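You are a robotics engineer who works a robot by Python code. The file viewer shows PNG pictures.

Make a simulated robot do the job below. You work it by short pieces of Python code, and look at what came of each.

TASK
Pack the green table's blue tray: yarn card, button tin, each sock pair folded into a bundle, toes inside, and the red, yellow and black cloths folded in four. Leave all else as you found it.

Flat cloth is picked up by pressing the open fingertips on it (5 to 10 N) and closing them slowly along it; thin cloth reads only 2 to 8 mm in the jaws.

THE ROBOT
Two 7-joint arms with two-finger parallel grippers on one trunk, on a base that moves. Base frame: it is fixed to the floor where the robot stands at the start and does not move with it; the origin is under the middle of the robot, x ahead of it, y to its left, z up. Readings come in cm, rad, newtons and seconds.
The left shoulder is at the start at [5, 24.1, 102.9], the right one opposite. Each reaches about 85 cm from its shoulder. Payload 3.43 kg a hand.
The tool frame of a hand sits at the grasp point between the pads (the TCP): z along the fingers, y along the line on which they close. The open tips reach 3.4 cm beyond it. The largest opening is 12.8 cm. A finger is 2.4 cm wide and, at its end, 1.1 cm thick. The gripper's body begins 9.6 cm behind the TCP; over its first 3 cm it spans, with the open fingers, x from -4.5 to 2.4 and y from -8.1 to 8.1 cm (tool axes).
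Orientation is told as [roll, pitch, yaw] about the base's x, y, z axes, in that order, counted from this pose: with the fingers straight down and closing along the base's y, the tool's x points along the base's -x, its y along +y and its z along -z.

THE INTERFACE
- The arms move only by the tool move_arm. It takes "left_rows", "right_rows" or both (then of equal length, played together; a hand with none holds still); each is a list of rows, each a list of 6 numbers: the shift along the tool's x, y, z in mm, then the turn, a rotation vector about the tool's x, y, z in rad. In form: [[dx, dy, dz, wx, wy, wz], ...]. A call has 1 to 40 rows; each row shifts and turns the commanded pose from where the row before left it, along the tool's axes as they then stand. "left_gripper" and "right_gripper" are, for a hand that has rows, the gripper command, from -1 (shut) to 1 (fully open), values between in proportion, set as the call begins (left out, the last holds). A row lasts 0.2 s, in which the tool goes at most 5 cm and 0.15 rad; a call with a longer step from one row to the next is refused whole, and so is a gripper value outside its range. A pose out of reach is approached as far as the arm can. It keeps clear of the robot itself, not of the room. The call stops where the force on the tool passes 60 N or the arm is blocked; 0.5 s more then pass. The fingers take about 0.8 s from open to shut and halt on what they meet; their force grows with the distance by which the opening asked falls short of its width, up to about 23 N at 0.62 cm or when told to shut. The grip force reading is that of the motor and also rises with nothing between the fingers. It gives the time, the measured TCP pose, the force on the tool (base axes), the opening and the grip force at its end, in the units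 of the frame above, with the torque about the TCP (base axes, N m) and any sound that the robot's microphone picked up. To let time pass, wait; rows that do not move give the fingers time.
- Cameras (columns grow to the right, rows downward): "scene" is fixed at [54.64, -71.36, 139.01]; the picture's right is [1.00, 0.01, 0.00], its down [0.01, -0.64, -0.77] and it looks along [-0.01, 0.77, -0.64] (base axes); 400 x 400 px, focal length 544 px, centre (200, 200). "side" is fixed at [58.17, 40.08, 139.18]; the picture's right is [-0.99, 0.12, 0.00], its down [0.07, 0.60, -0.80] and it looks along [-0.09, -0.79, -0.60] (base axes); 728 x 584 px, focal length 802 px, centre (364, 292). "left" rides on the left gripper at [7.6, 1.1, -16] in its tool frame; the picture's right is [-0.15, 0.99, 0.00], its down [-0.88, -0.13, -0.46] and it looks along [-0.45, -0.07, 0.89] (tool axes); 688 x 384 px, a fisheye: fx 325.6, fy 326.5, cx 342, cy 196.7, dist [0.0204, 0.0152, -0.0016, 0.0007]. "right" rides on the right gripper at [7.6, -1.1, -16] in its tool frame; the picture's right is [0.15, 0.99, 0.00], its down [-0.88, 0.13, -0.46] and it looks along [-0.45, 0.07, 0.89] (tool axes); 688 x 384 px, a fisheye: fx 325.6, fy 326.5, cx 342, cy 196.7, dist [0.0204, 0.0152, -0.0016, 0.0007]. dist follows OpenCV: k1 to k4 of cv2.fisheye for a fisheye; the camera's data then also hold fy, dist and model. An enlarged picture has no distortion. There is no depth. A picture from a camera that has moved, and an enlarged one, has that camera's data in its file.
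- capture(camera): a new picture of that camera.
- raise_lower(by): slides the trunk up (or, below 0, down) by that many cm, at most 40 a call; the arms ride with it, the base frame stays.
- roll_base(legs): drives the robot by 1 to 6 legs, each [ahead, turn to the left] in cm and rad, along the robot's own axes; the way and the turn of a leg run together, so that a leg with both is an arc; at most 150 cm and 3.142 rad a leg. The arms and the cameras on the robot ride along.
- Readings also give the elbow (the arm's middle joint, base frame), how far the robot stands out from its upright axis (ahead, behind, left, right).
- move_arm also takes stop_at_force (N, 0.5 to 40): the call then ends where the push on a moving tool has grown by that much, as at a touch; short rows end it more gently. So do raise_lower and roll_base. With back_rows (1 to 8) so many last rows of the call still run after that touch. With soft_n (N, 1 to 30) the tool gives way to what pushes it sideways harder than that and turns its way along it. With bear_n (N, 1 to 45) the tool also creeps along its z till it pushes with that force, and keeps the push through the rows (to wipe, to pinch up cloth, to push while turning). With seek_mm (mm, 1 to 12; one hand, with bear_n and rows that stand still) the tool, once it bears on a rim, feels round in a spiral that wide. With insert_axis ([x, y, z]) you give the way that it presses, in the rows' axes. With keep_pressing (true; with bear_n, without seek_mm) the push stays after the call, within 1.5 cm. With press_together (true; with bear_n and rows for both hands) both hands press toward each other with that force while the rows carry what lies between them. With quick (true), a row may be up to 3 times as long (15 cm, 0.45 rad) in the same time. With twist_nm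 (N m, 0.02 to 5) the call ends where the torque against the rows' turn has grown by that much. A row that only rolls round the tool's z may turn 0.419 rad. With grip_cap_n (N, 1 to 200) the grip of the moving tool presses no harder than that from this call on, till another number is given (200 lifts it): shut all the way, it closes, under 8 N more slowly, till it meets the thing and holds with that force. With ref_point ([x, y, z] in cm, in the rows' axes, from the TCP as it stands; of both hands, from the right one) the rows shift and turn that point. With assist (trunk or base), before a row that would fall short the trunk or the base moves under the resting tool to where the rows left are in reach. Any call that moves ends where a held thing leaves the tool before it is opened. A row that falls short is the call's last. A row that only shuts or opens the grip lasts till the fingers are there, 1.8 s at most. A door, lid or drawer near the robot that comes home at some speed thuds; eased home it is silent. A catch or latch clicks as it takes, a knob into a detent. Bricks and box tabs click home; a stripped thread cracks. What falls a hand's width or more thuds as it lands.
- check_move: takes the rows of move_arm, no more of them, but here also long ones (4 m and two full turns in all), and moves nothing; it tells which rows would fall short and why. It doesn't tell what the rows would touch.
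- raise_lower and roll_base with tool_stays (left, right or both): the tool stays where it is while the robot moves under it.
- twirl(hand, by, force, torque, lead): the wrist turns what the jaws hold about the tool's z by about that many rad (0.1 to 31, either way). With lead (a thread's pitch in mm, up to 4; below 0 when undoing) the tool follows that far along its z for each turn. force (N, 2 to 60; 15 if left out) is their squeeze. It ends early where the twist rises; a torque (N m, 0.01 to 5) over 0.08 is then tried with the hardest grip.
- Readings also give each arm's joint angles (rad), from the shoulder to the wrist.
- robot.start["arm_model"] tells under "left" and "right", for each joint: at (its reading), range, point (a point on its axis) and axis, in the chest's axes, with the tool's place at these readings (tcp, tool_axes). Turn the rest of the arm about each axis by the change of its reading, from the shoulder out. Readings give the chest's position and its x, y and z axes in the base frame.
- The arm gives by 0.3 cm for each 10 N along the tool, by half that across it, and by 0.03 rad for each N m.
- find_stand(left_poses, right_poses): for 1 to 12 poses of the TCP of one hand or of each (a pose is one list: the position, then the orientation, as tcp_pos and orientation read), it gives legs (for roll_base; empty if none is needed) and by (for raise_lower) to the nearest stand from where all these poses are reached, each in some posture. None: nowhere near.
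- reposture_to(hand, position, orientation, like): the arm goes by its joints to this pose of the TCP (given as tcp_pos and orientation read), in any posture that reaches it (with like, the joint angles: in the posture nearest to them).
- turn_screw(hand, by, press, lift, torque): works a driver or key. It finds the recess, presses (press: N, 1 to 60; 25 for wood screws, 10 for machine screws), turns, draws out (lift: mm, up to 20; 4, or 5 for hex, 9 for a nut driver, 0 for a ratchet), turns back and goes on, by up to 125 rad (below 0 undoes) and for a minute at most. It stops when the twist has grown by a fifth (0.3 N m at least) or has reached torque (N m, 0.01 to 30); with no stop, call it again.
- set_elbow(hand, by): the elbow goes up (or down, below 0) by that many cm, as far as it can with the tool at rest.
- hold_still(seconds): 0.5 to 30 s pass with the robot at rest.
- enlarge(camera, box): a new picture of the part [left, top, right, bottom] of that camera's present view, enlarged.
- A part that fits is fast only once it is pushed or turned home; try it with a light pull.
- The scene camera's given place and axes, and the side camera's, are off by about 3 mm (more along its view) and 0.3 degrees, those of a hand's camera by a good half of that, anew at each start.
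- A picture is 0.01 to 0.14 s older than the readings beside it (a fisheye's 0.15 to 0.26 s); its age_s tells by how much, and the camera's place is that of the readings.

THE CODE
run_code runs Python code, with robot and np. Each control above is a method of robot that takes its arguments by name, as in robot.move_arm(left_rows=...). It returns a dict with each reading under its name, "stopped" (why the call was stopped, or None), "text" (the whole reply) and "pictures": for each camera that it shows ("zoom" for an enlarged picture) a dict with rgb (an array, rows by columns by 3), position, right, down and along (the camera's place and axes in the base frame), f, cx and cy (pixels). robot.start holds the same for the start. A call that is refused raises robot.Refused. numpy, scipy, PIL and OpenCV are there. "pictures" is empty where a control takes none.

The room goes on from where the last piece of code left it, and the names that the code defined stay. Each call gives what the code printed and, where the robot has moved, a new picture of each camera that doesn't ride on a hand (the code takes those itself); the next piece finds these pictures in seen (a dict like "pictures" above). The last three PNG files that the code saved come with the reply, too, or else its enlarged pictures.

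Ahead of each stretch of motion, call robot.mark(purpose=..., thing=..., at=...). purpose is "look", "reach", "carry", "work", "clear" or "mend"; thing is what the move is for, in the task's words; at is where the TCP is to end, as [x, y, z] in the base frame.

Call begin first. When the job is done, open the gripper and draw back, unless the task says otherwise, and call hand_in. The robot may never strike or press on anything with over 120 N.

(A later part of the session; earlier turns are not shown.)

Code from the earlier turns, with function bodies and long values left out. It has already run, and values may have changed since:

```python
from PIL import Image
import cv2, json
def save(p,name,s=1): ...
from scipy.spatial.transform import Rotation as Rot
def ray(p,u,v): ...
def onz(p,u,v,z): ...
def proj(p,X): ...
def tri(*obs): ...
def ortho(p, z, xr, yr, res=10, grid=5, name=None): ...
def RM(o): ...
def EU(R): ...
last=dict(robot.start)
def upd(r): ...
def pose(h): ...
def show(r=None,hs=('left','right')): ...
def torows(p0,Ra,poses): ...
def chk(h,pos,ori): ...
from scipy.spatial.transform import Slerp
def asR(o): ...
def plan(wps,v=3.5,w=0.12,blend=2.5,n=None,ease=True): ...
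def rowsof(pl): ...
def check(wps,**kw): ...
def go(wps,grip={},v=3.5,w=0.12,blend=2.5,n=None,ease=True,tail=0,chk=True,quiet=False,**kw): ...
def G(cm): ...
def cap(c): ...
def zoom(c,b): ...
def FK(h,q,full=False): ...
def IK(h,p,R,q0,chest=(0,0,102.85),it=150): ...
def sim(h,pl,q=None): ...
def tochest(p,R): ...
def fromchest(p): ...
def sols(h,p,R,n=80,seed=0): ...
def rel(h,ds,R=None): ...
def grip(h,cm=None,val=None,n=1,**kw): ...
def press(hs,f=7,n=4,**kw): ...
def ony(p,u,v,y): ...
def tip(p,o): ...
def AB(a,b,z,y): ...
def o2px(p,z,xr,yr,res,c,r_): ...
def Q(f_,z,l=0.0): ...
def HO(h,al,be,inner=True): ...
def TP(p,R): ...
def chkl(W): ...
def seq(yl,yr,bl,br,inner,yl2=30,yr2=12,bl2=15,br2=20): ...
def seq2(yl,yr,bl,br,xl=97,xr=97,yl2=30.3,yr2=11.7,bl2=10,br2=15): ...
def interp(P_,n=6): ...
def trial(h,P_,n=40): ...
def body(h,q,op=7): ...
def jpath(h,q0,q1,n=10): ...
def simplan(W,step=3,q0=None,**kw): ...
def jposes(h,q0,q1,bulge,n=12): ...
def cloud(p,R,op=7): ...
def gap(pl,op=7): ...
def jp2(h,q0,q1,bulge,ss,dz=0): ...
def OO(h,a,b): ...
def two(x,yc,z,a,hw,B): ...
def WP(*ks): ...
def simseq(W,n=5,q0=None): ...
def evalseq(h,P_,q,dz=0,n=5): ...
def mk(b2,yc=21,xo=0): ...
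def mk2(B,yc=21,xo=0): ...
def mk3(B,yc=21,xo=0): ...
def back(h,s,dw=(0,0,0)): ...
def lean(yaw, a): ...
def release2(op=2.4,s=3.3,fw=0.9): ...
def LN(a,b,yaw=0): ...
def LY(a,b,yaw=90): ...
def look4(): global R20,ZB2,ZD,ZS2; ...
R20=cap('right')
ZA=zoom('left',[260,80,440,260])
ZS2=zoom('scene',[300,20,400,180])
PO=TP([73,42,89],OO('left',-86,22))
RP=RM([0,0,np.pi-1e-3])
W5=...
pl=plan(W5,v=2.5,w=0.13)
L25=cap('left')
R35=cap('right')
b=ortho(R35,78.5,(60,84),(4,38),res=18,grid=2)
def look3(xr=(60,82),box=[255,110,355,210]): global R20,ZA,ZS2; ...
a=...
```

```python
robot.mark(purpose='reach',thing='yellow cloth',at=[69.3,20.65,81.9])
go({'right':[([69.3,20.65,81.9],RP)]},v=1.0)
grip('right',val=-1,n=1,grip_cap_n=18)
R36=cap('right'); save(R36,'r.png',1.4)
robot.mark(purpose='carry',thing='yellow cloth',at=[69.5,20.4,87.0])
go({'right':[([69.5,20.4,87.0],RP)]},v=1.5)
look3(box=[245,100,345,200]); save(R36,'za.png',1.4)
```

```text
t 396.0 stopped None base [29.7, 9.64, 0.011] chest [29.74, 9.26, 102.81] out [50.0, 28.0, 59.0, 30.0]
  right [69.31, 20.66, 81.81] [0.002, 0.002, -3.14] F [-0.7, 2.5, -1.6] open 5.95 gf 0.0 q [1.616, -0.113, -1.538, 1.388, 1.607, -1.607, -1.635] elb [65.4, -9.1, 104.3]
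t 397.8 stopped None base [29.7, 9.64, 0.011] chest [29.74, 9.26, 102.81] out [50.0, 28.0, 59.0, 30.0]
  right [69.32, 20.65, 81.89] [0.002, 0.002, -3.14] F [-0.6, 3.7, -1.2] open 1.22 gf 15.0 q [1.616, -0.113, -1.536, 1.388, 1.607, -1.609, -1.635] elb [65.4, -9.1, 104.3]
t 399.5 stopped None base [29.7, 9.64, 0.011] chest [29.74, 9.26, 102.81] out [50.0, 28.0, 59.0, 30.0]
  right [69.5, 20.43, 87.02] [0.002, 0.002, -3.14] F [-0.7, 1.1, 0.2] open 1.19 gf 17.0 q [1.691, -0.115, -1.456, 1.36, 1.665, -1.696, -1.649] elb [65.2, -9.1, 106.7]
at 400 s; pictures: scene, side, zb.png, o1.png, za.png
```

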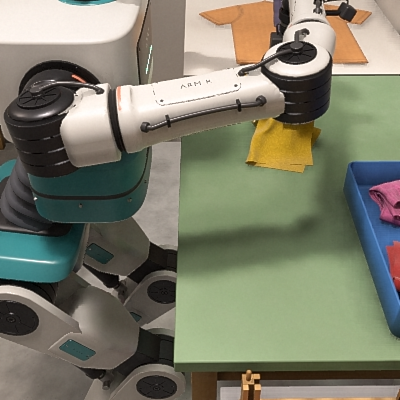

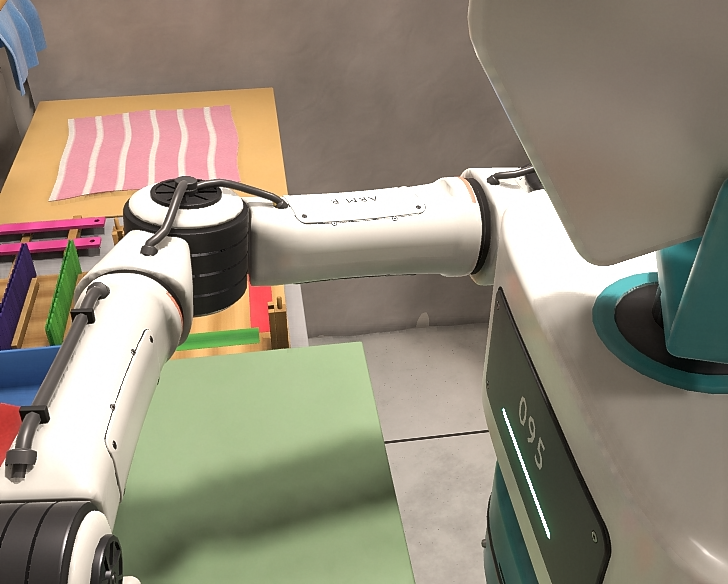

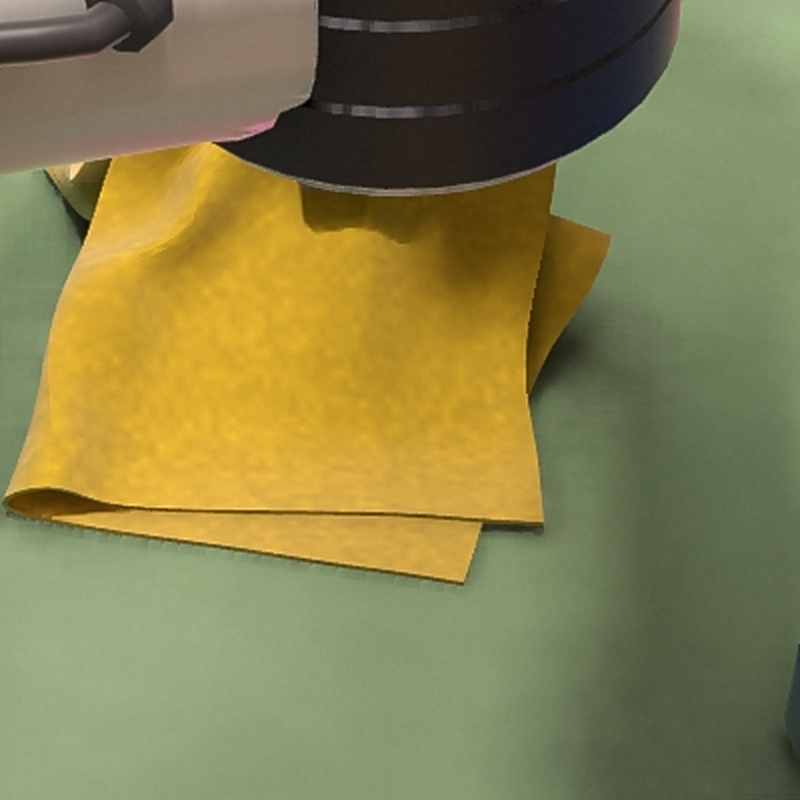

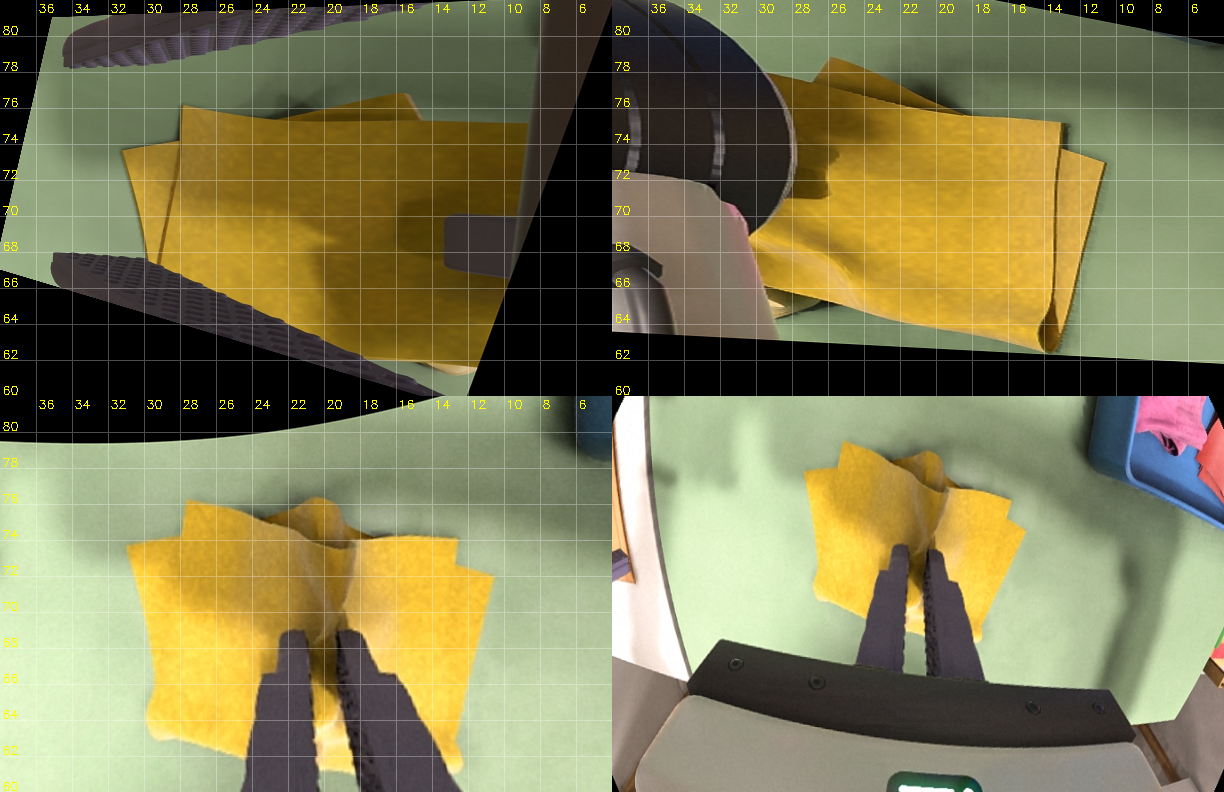

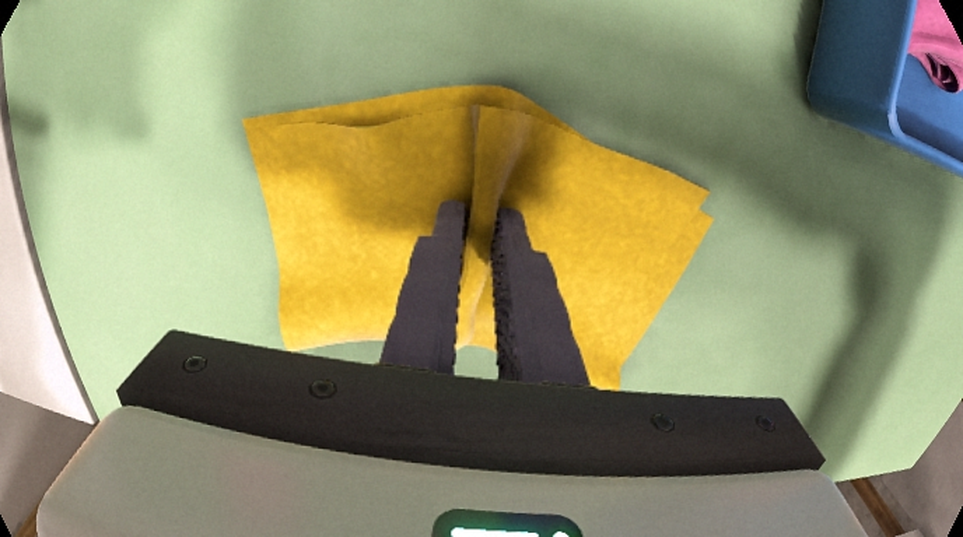

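```python
robot.mark(purpose='mend',thing='yellow cloth',at=[69.3,20.65,82.0])
go({'right':[([69.2,20.65,82.0],RP)]},v=1.1)
R37=cap('right')
grip('right',cm=4.5,n=2,grip_cap_n=200)
look3(box=[240,110,340,210]); save(R37,'r.png',1.4)
```

```text
t 401.2 stopped None base [29.7, 9.64, 0.011] chest [29.73, 9.26, 102.82] out [50.0, 28.0, 59.0, 30.0]
  right [69.16, 20.67, 82.04] [0.0, -0.005, 3.135] F [-0.4, 4.0, 0.9] open 1.22 gf 16.8 q [1.602, -0.113, -1.515, 1.388, 1.597, -1.628, -1.625] elb [65.4, -9.1, 103.9]
t 402.2 stopped None base [29.7, 9.64, 0.011] chest [29.74, 9.26, 102.81] out [50.0, 28.0, 59.0, 30.0]
  right [69.15, 20.66, 81.93] [0.0, -0.005, 3.135] F [-1.3, 2.6, -1.2] open 4.52 gf 0.1 q [1.6, -0.113, -1.517, 1.388, 1.595, -1.627, -1.623] elb [65.4, -9.1, 103.8]
at 402 s; pictures: scene, side, zb.png, o1.png, r.png
```

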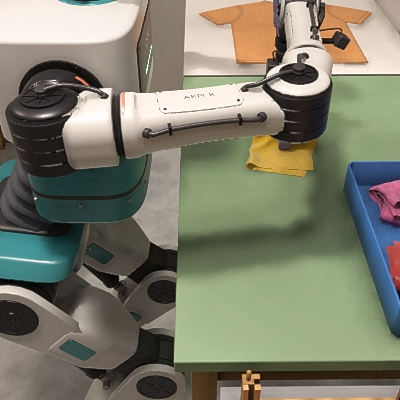

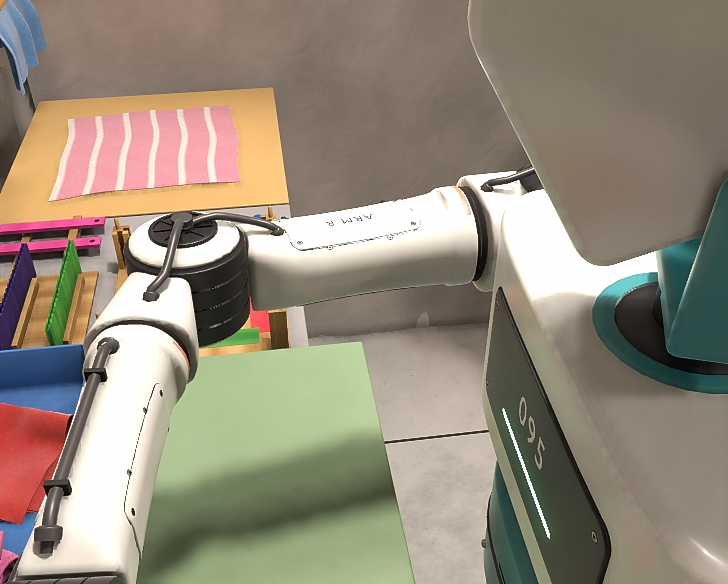

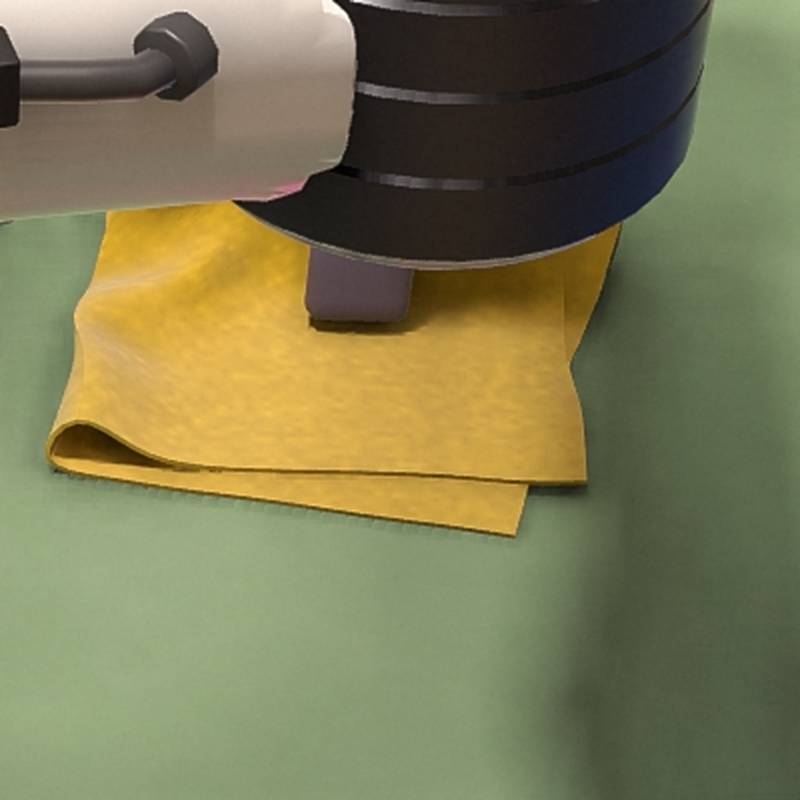

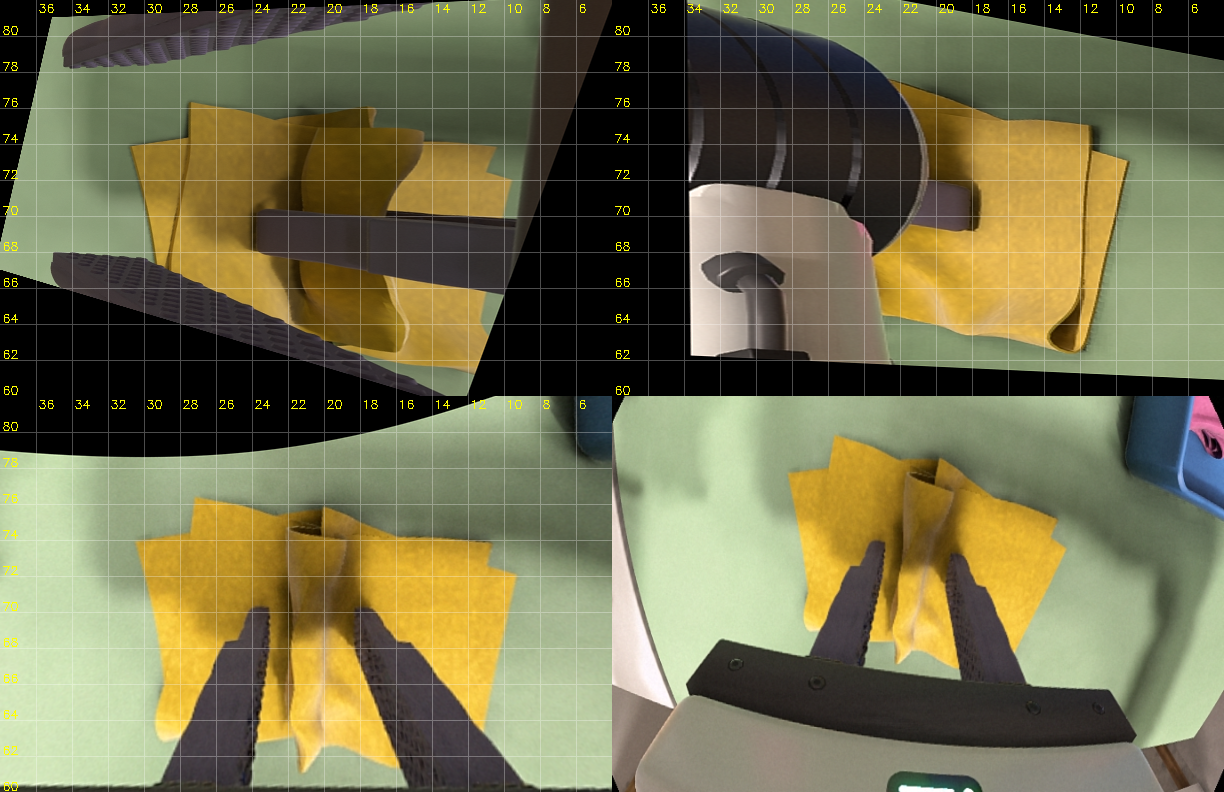

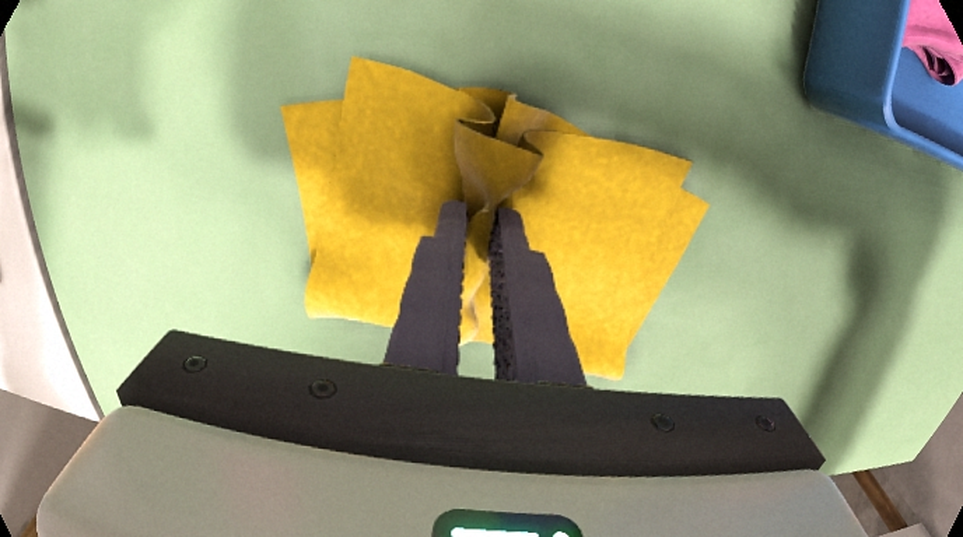

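```python
robot.mark(purpose='mend',thing='yellow cloth',at=[72.7,20.6,81.6])
go({'right':[([69.8,20.65,82.9],RP),([72.3,20.55,82.9],RP),([72.7,20.55,81.85],RP)]},grip={'right':G(5.0)},v=1.2,blend=0.5)
press('right',3,4,keep_pressing=True)
R38=cap('right')
r=upd(robot.move_arm(right_rows=rel('right',[[0,0,0],[0,0.1,0],[0,0.15,0],[0,0.1,0],[0,0,0]]),bear_n=3,right_gripper=G(9.0),grip_cap_n=200)); show(r,['right'])
look3(box=[240,110,340,210]); save(R38,'r.png',1.4)
```

```text
t 403.7 stopped None base [29.7, 9.64, 0.011] chest [29.74, 9.26, 102.44] out [53.0, 28.0, 59.0, 30.0]
  right [72.72, 20.51, 81.89] [0.0, 0.002, -3.14] F [-2.2, 2.3, -1.5] open 5.0 gf 0.1 q [1.623, -0.131, -1.534, 1.25, 1.607, -1.614, -1.754] elb [65.3, -8.6, 104.1]
t 404.8 stopped None base [29.7, 9.64, 0.011] chest [29.7, 9.25, 102.45] out [53.0, 28.0, 59.0, 30.0]
  right [72.73, 20.51, 81.66] [0.0, 0.005, -3.14] F [-1.4, 2.5, 4.6] open 5.0 gf 0.0 q [1.618, -0.129, -1.538, 1.253, 1.602, -1.611, -1.752] elb [65.3, -8.6, 103.9]
t 406.4 stopped None base [29.7, 9.64, 0.011] chest [29.71, 9.25, 102.44] out [53.0, 28.0, 59.0, 30.0]
  right [72.78, 20.82, 81.67] [0.002, 0.002, -3.142] F [-2.0, 0.4, 3.0] open 8.98 gf 0.0 q [1.616, -0.143, -1.536, 1.232, 1.604, -1.614, -1.759] elb [65.2, -8.2, 103.9]
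at 406 s; pictures: scene, side, zb.png, o1.png, r.png
```

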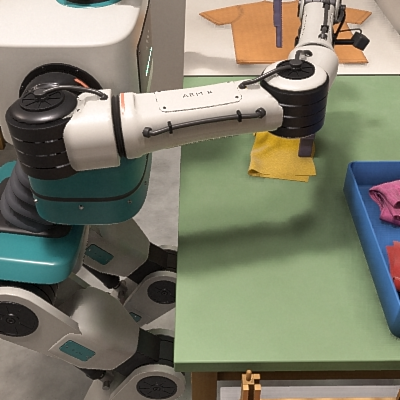

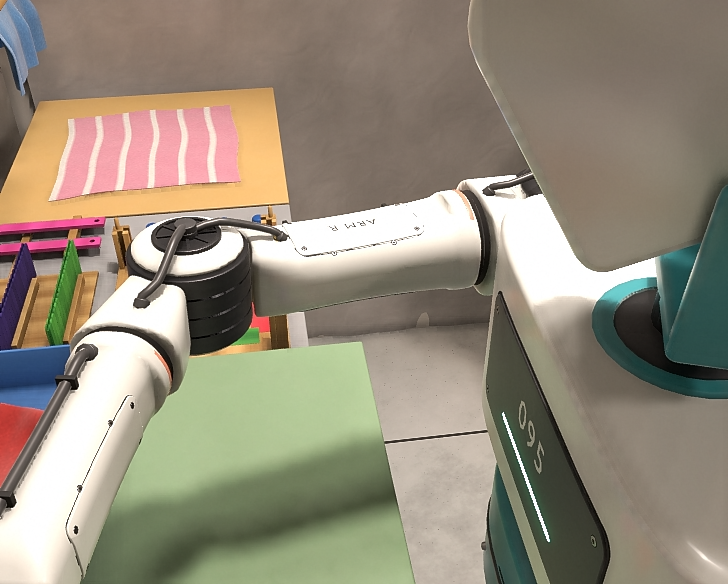

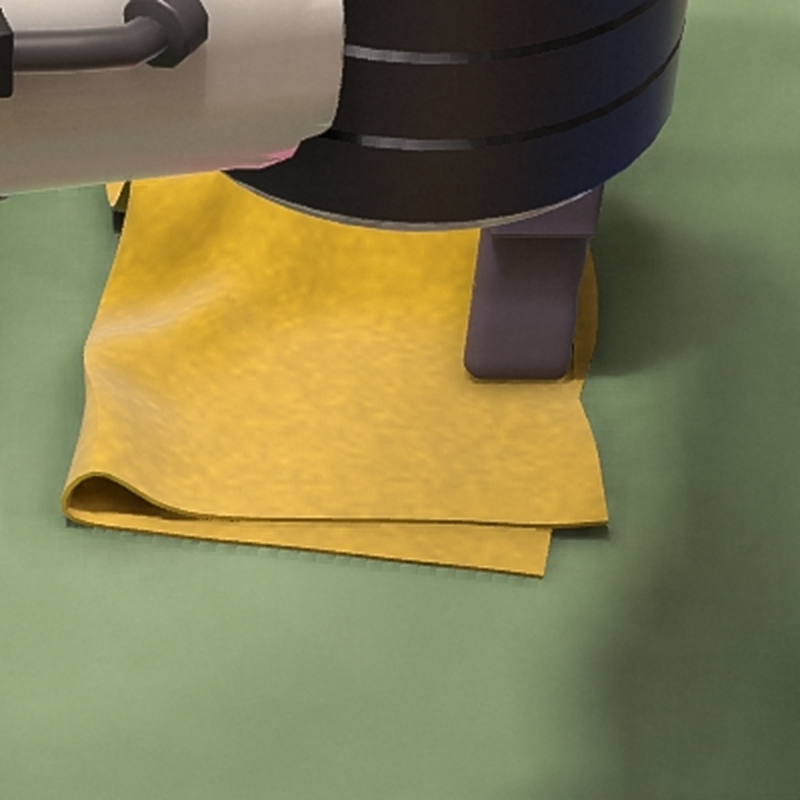

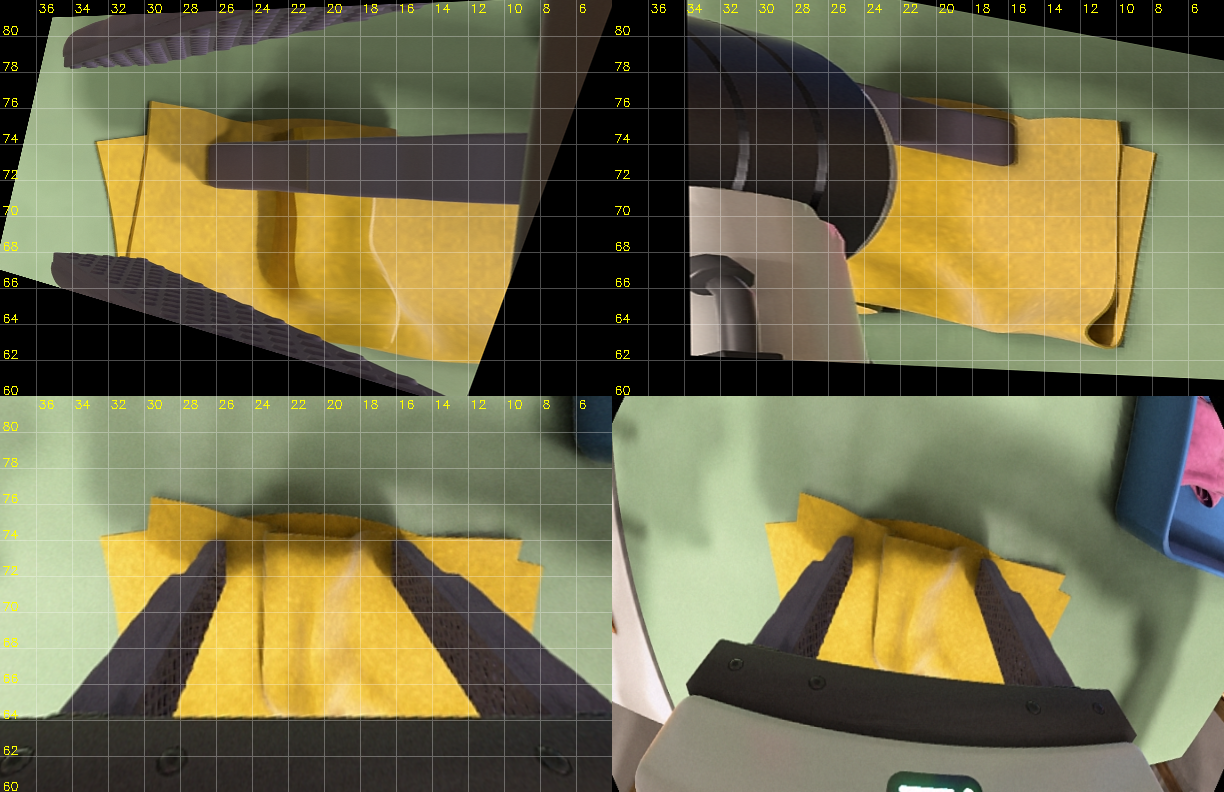

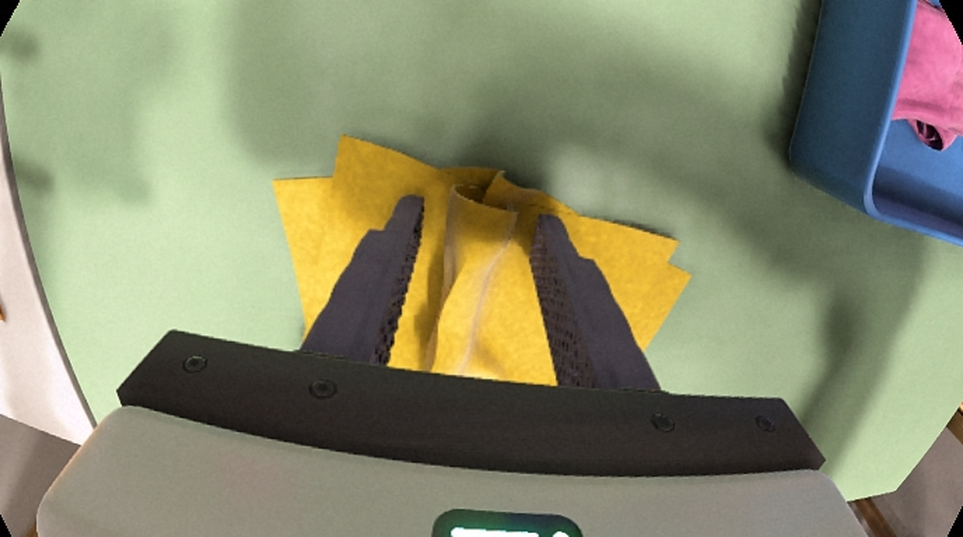

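```python
r=upd(robot.move_arm(right_rows=rel('right',[[0,0,0],[0,0.2,0],[0,0.3,0],[0,0.2,0],[0,0,0]]),bear_n=3,right_gripper=G(12.7),grip_cap_n=200)); show(r,['right'])
look3(box=[240,110,340,210])
```

```text
t 408.2 stopped None base [29.7, 9.64, 0.011] chest [29.72, 9.24, 102.45] out [53.0, 28.0, 59.0, 30.0]
  right [72.78, 21.52, 81.67] [0.002, 0.004, -3.142] F [-1.0, 0.4, 4.1] open 12.65 gf 0.0 q [1.616, -0.168, -1.534, 1.204, 1.599, -1.614, -1.763] elb [65.1, -7.5, 103.9]
at 408 s; pictures: scene, side, za.png, zb.png, o1.png
```

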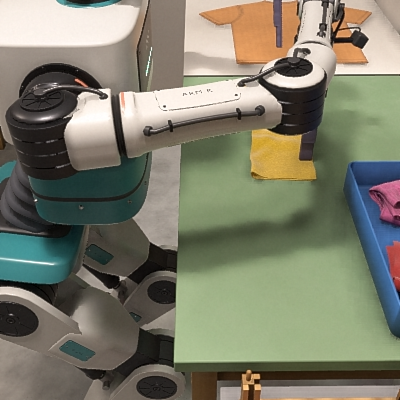

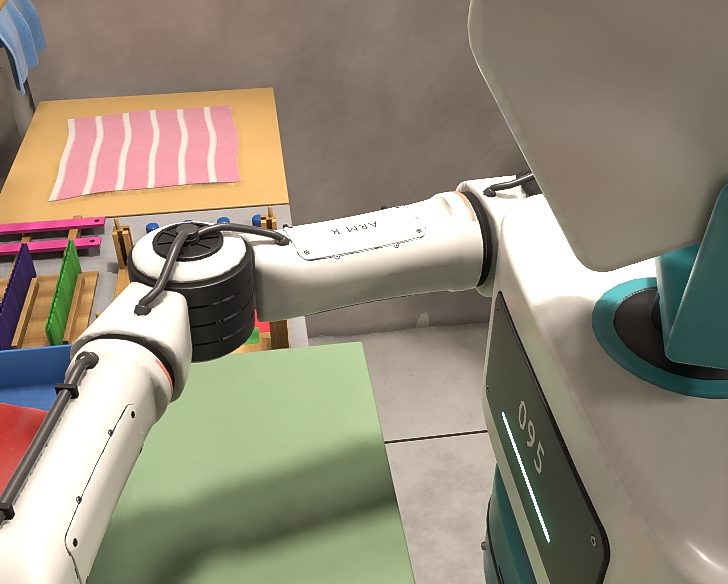

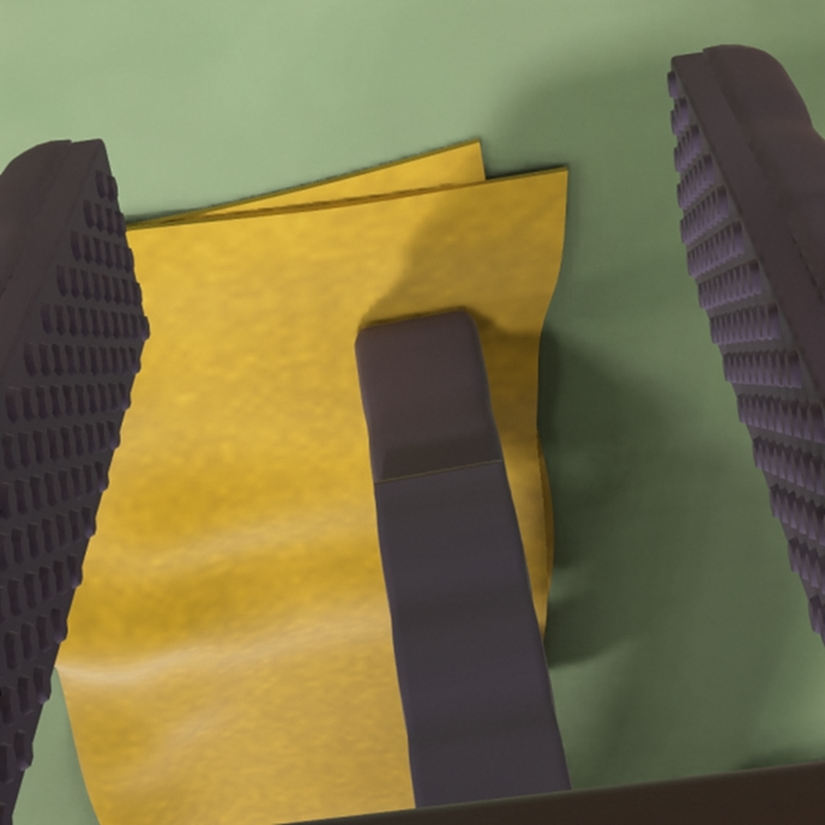

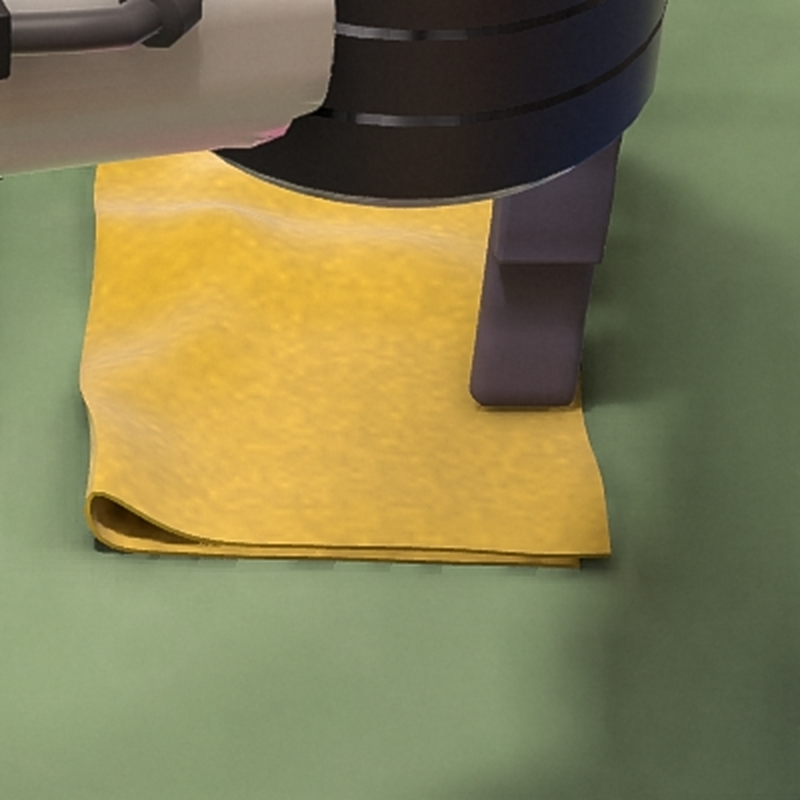

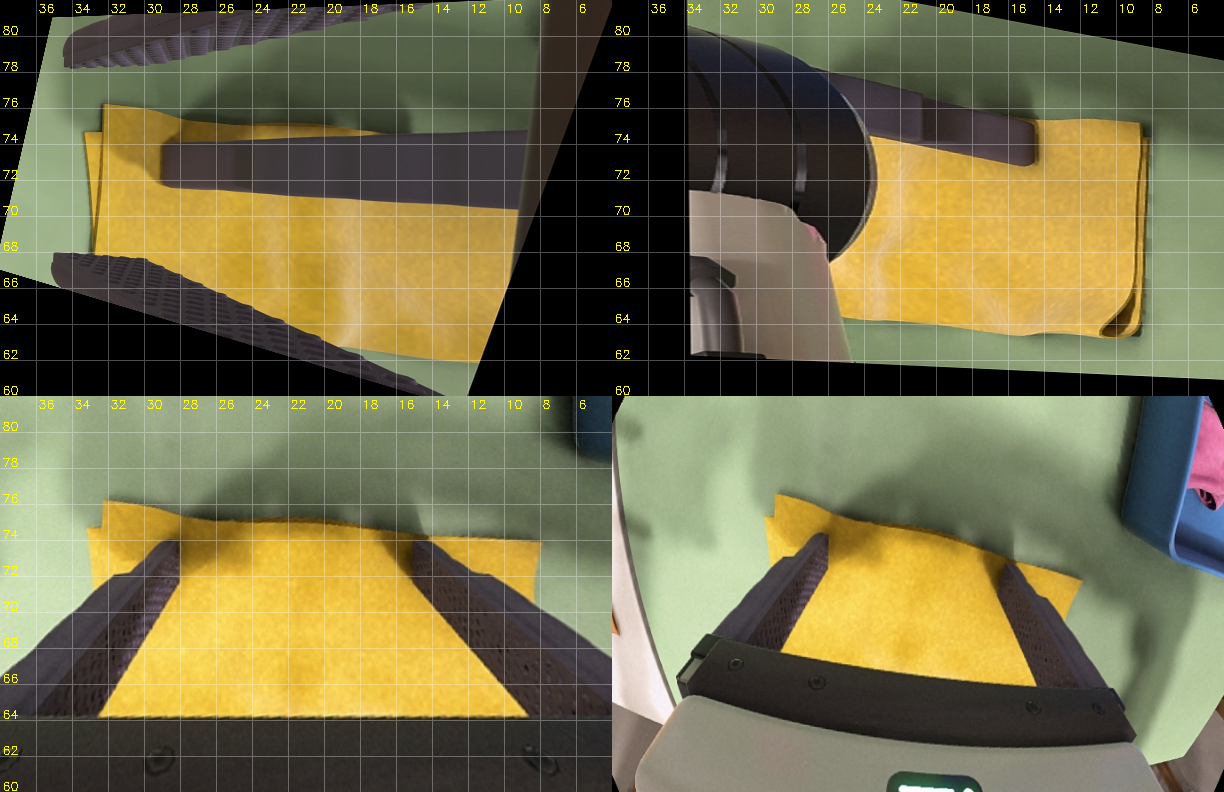

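```python
robot.mark(purpose='reach',thing='yellow cloth',at=[68.8,20.45,81.7])
pl=plan({'right':[([72.4,21.4,84.2],RP),([69.2,20.55,84.2],RP),([68.8,20.45,81.95],RP)]},v=1.3,blend=0.7)
rows=rowsof(pl)['right_rows']; print(len(rows))
upd(robot.move_arm(right_rows=rows[:3]))
show(upd(robot.move_arm(right_rows=rows[3:],right_gripper=G(6.0))),['right'])
press('right',2.5,4,keep_pressing=True)
R38=cap('right'); ZA0=zoom('left',[275,130,415,270])
press('right',2.5,2,right_gripper=G(2.6),grip_cap_n=7)
look3(box=[240,110,340,210])
a=ortho(R38,78.2,(60,82),(4,38),res=18,grid=2); b=ortho(ZA0,78.2,(60,82),(4,38),res=18,grid=2); Image.fromarray(np.hstack([b,a])).save('o2.png')
```

```text
9
t 410.8 stopped None base [29.7, 9.64, 0.011] chest [29.74, 9.26, 102.44] out [49.0, 28.0, 59.0, 30.0]
  right [68.74, 20.49, 81.82] [0.0, -0.004, -3.14] F [-0.9, 0.5, -2.0] open 5.98 gf 0.0 q [1.604, -0.106, -1.511, 1.41, 1.599, -1.63, -1.618] elb [65.5, -9.3, 103.6]
t 411.8 stopped None base [29.7, 9.64, 0.011] chest [29.71, 9.24, 102.46] out [49.0, 28.0, 59.0, 30.0]
  right [68.74, 20.51, 81.59] [0.0, -0.004, -3.142] F [-2.0, 2.4, 6.0] open 5.98 gf 0.0 q [1.599, -0.106, -1.515, 1.408, 1.593, -1.627, -1.618] elb [65.5, -9.3, 103.4]
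t 415.0 stopped None base [29.7, 9.64, 0.011] chest [29.73, 9.25, 102.45] out [49.0, 28.0, 59.0, 30.0]
  right [68.71, 20.54, 81.62] [-0.002, -0.002, -3.142] F [-0.7, 2.3, 2.4] open 2.62 gf 0.9 q [1.6, -0.106, -1.513, 1.412, 1.592, -1.627, -1.614] elb [65.5, -9.3, 103.4]
at 415 s; pictures: scene, side, zb.png, o1.png, o2.png
```

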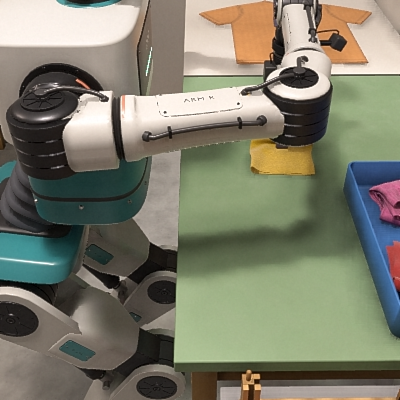

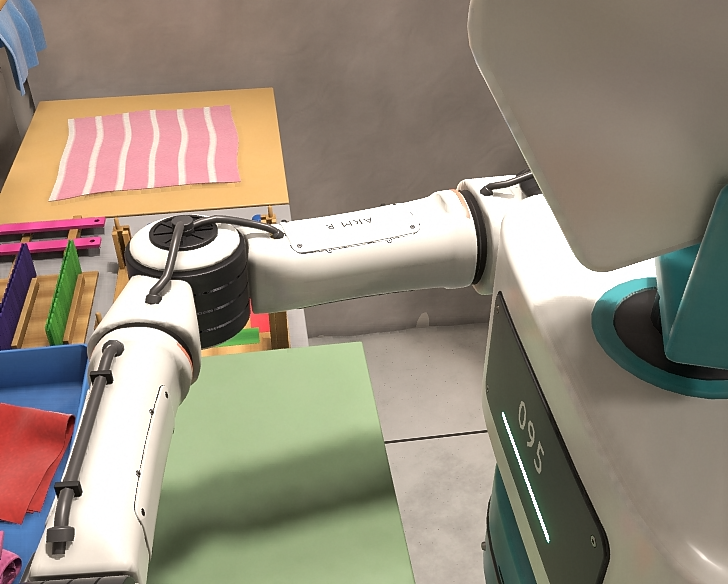

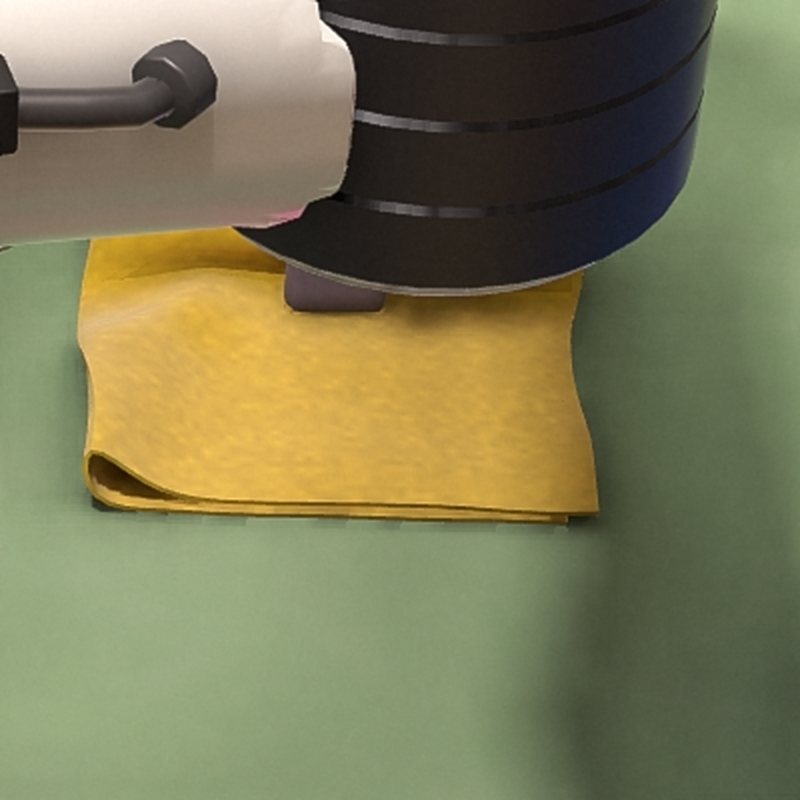

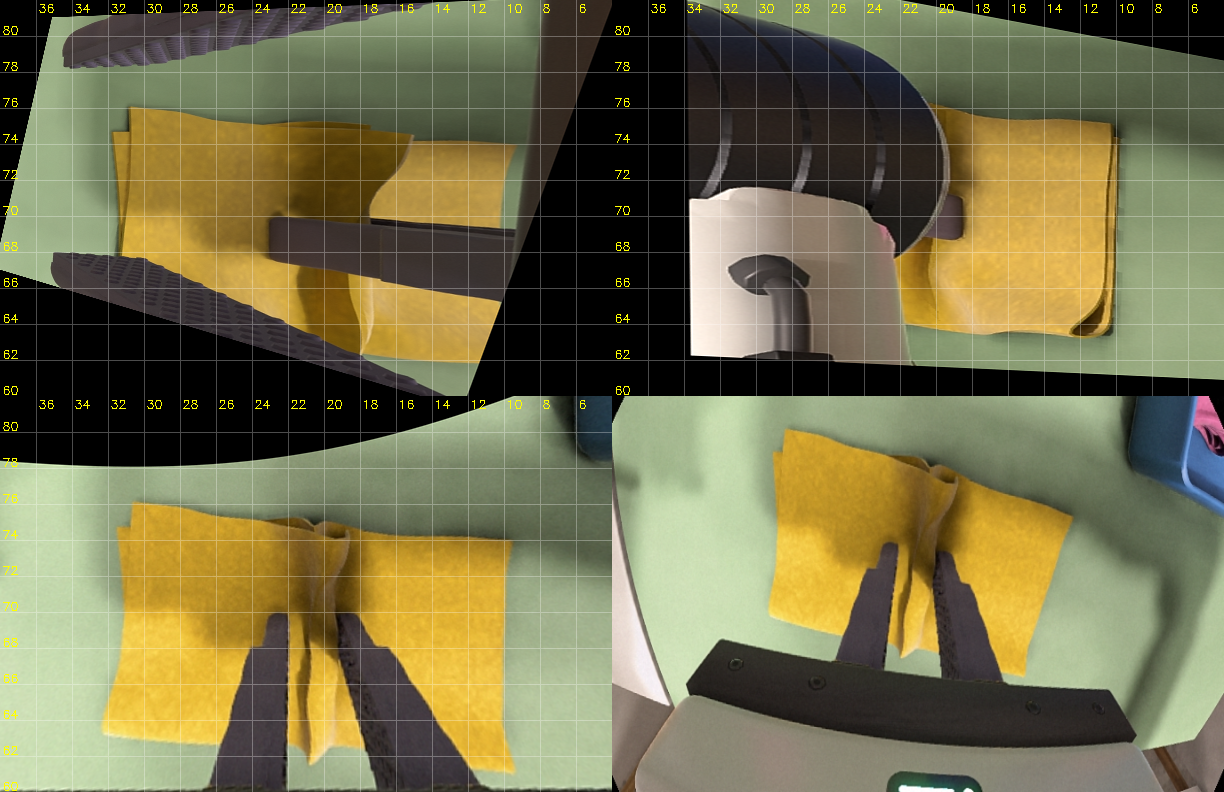

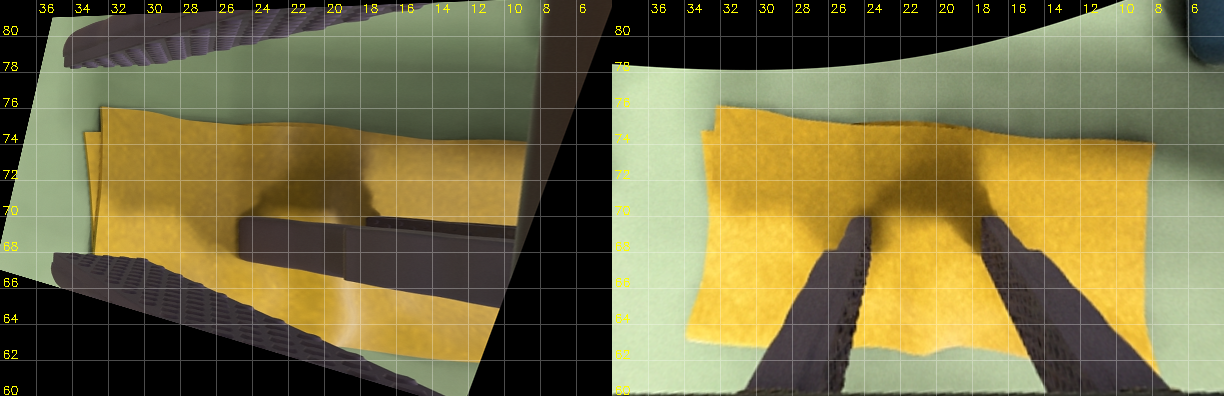

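```python
press('right',2.5,2,right_gripper=-1,grip_cap_n=18)
look3(box=[240,110,340,210])
```

```text
t 416.4 stopped None base [29.7, 9.64, 0.011] chest [29.73, 9.25, 102.44] out [49.0, 28.0, 59.0, 30.0]
  right [68.69, 20.53, 81.63] [-0.005, 0.0, -3.14] F [-1.5, 2.1, 3.3] open 1.19 gf 17.1 q [1.599, -0.103, -1.513, 1.419, 1.59, -1.625, -1.613] elb [65.5, -9.4, 103.4]
at 416 s; pictures: scene, side, za.png, zb.png, o1.png
```

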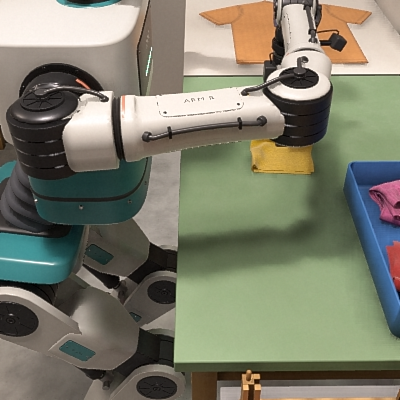

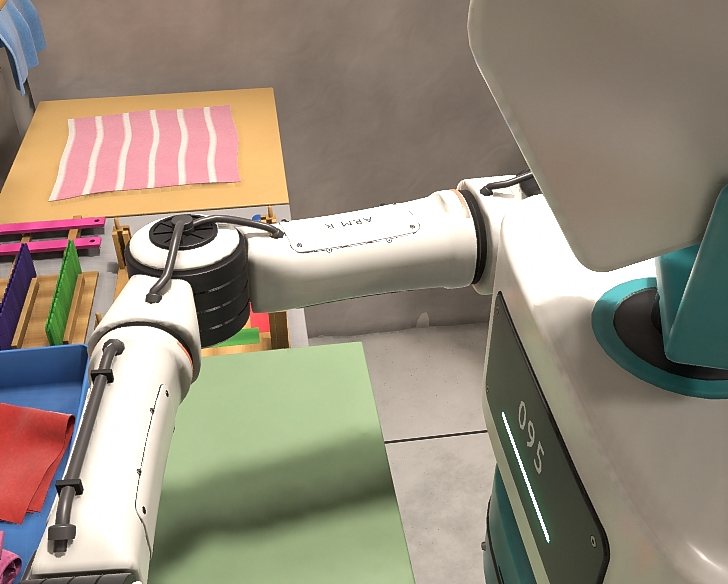

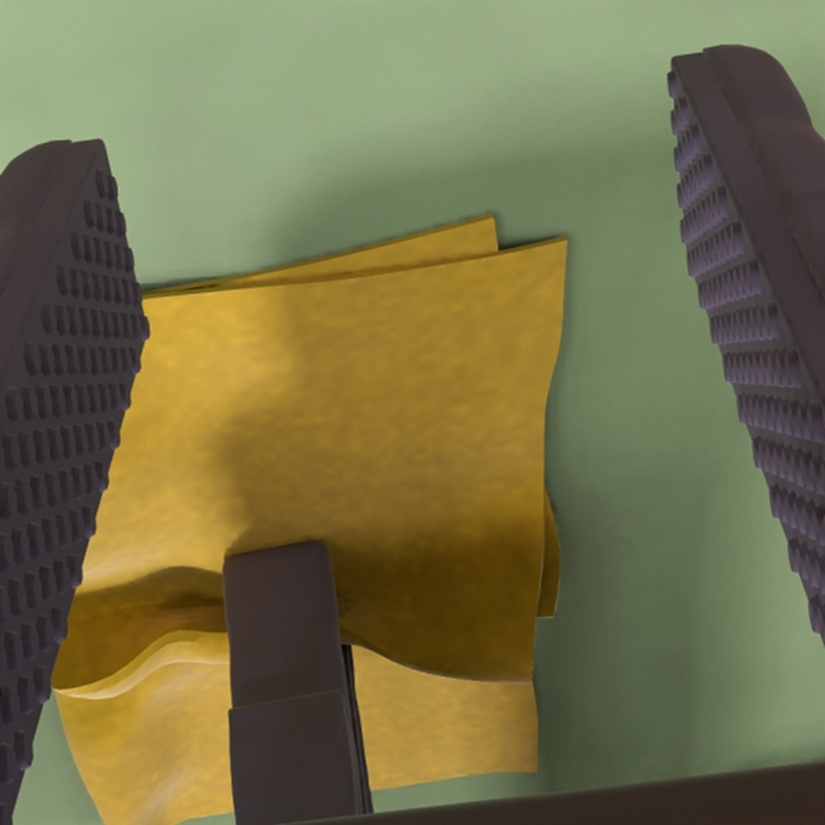

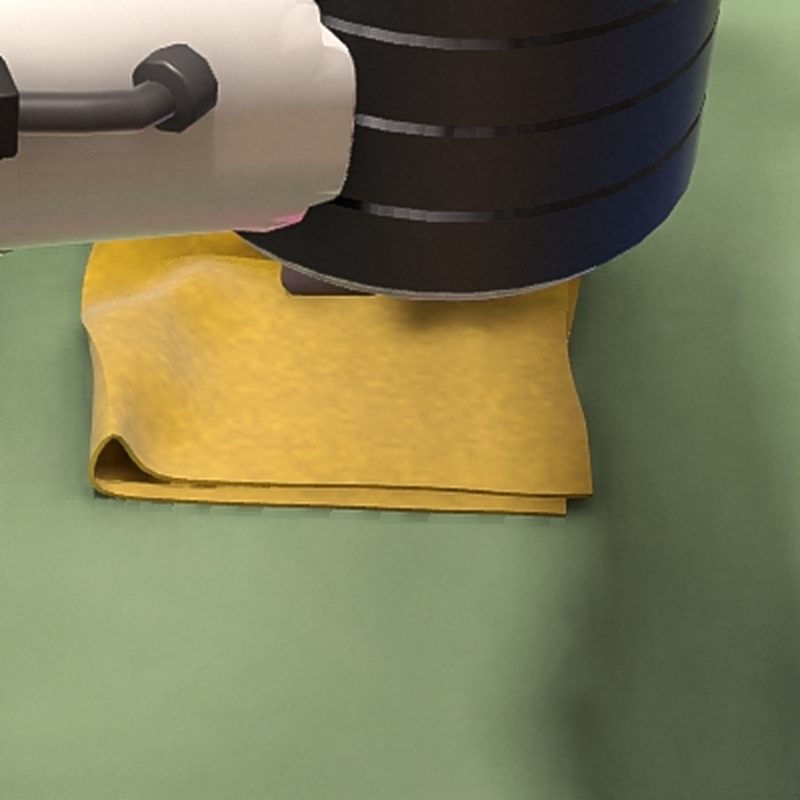

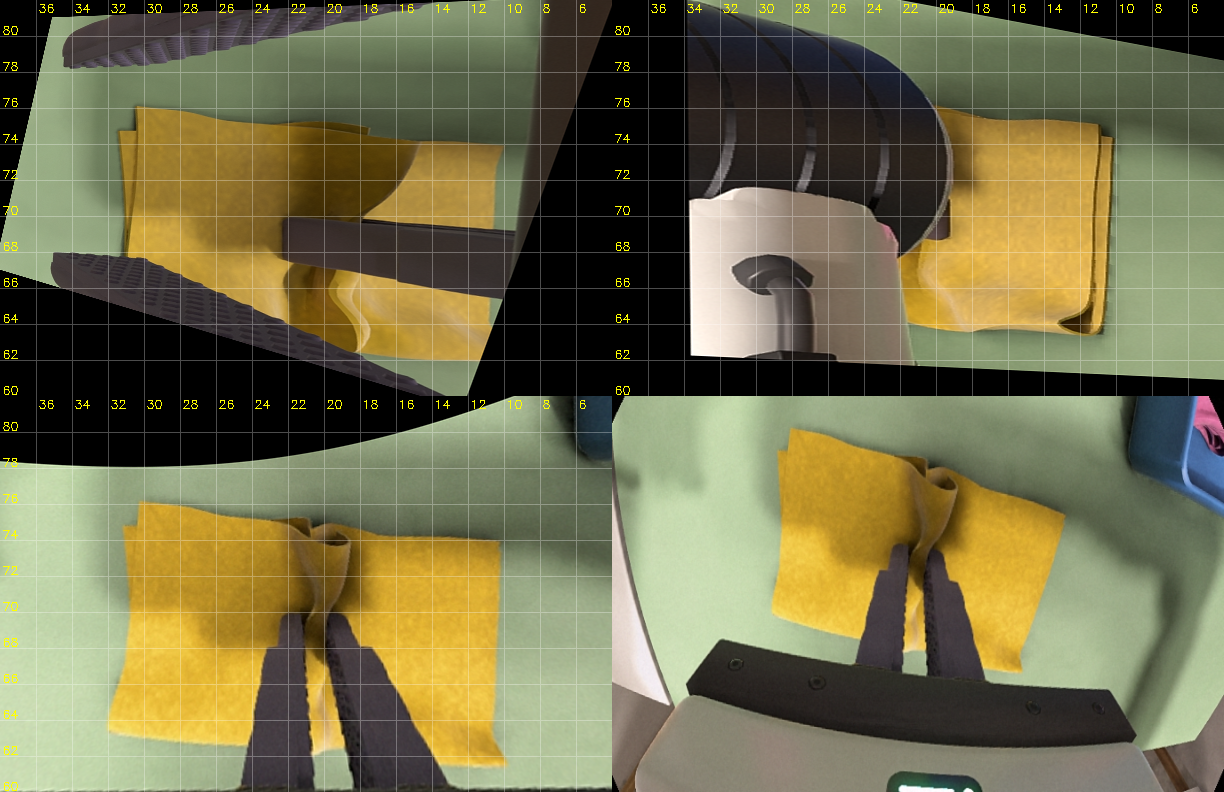

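```python
ZB2=zoom('right',[305,115,390,200]); save(ZB2,'za.png',1.3); ZB3=zoom('right',[285,50,420,250]); save(ZB3,'zb.png',1.3)
ZA=zoom('left',[280,210,370,280]); save(ZA,'zc.png',1.3)
```

```text
at 416 s; pictures: za.png, zb.png, zc.png
```

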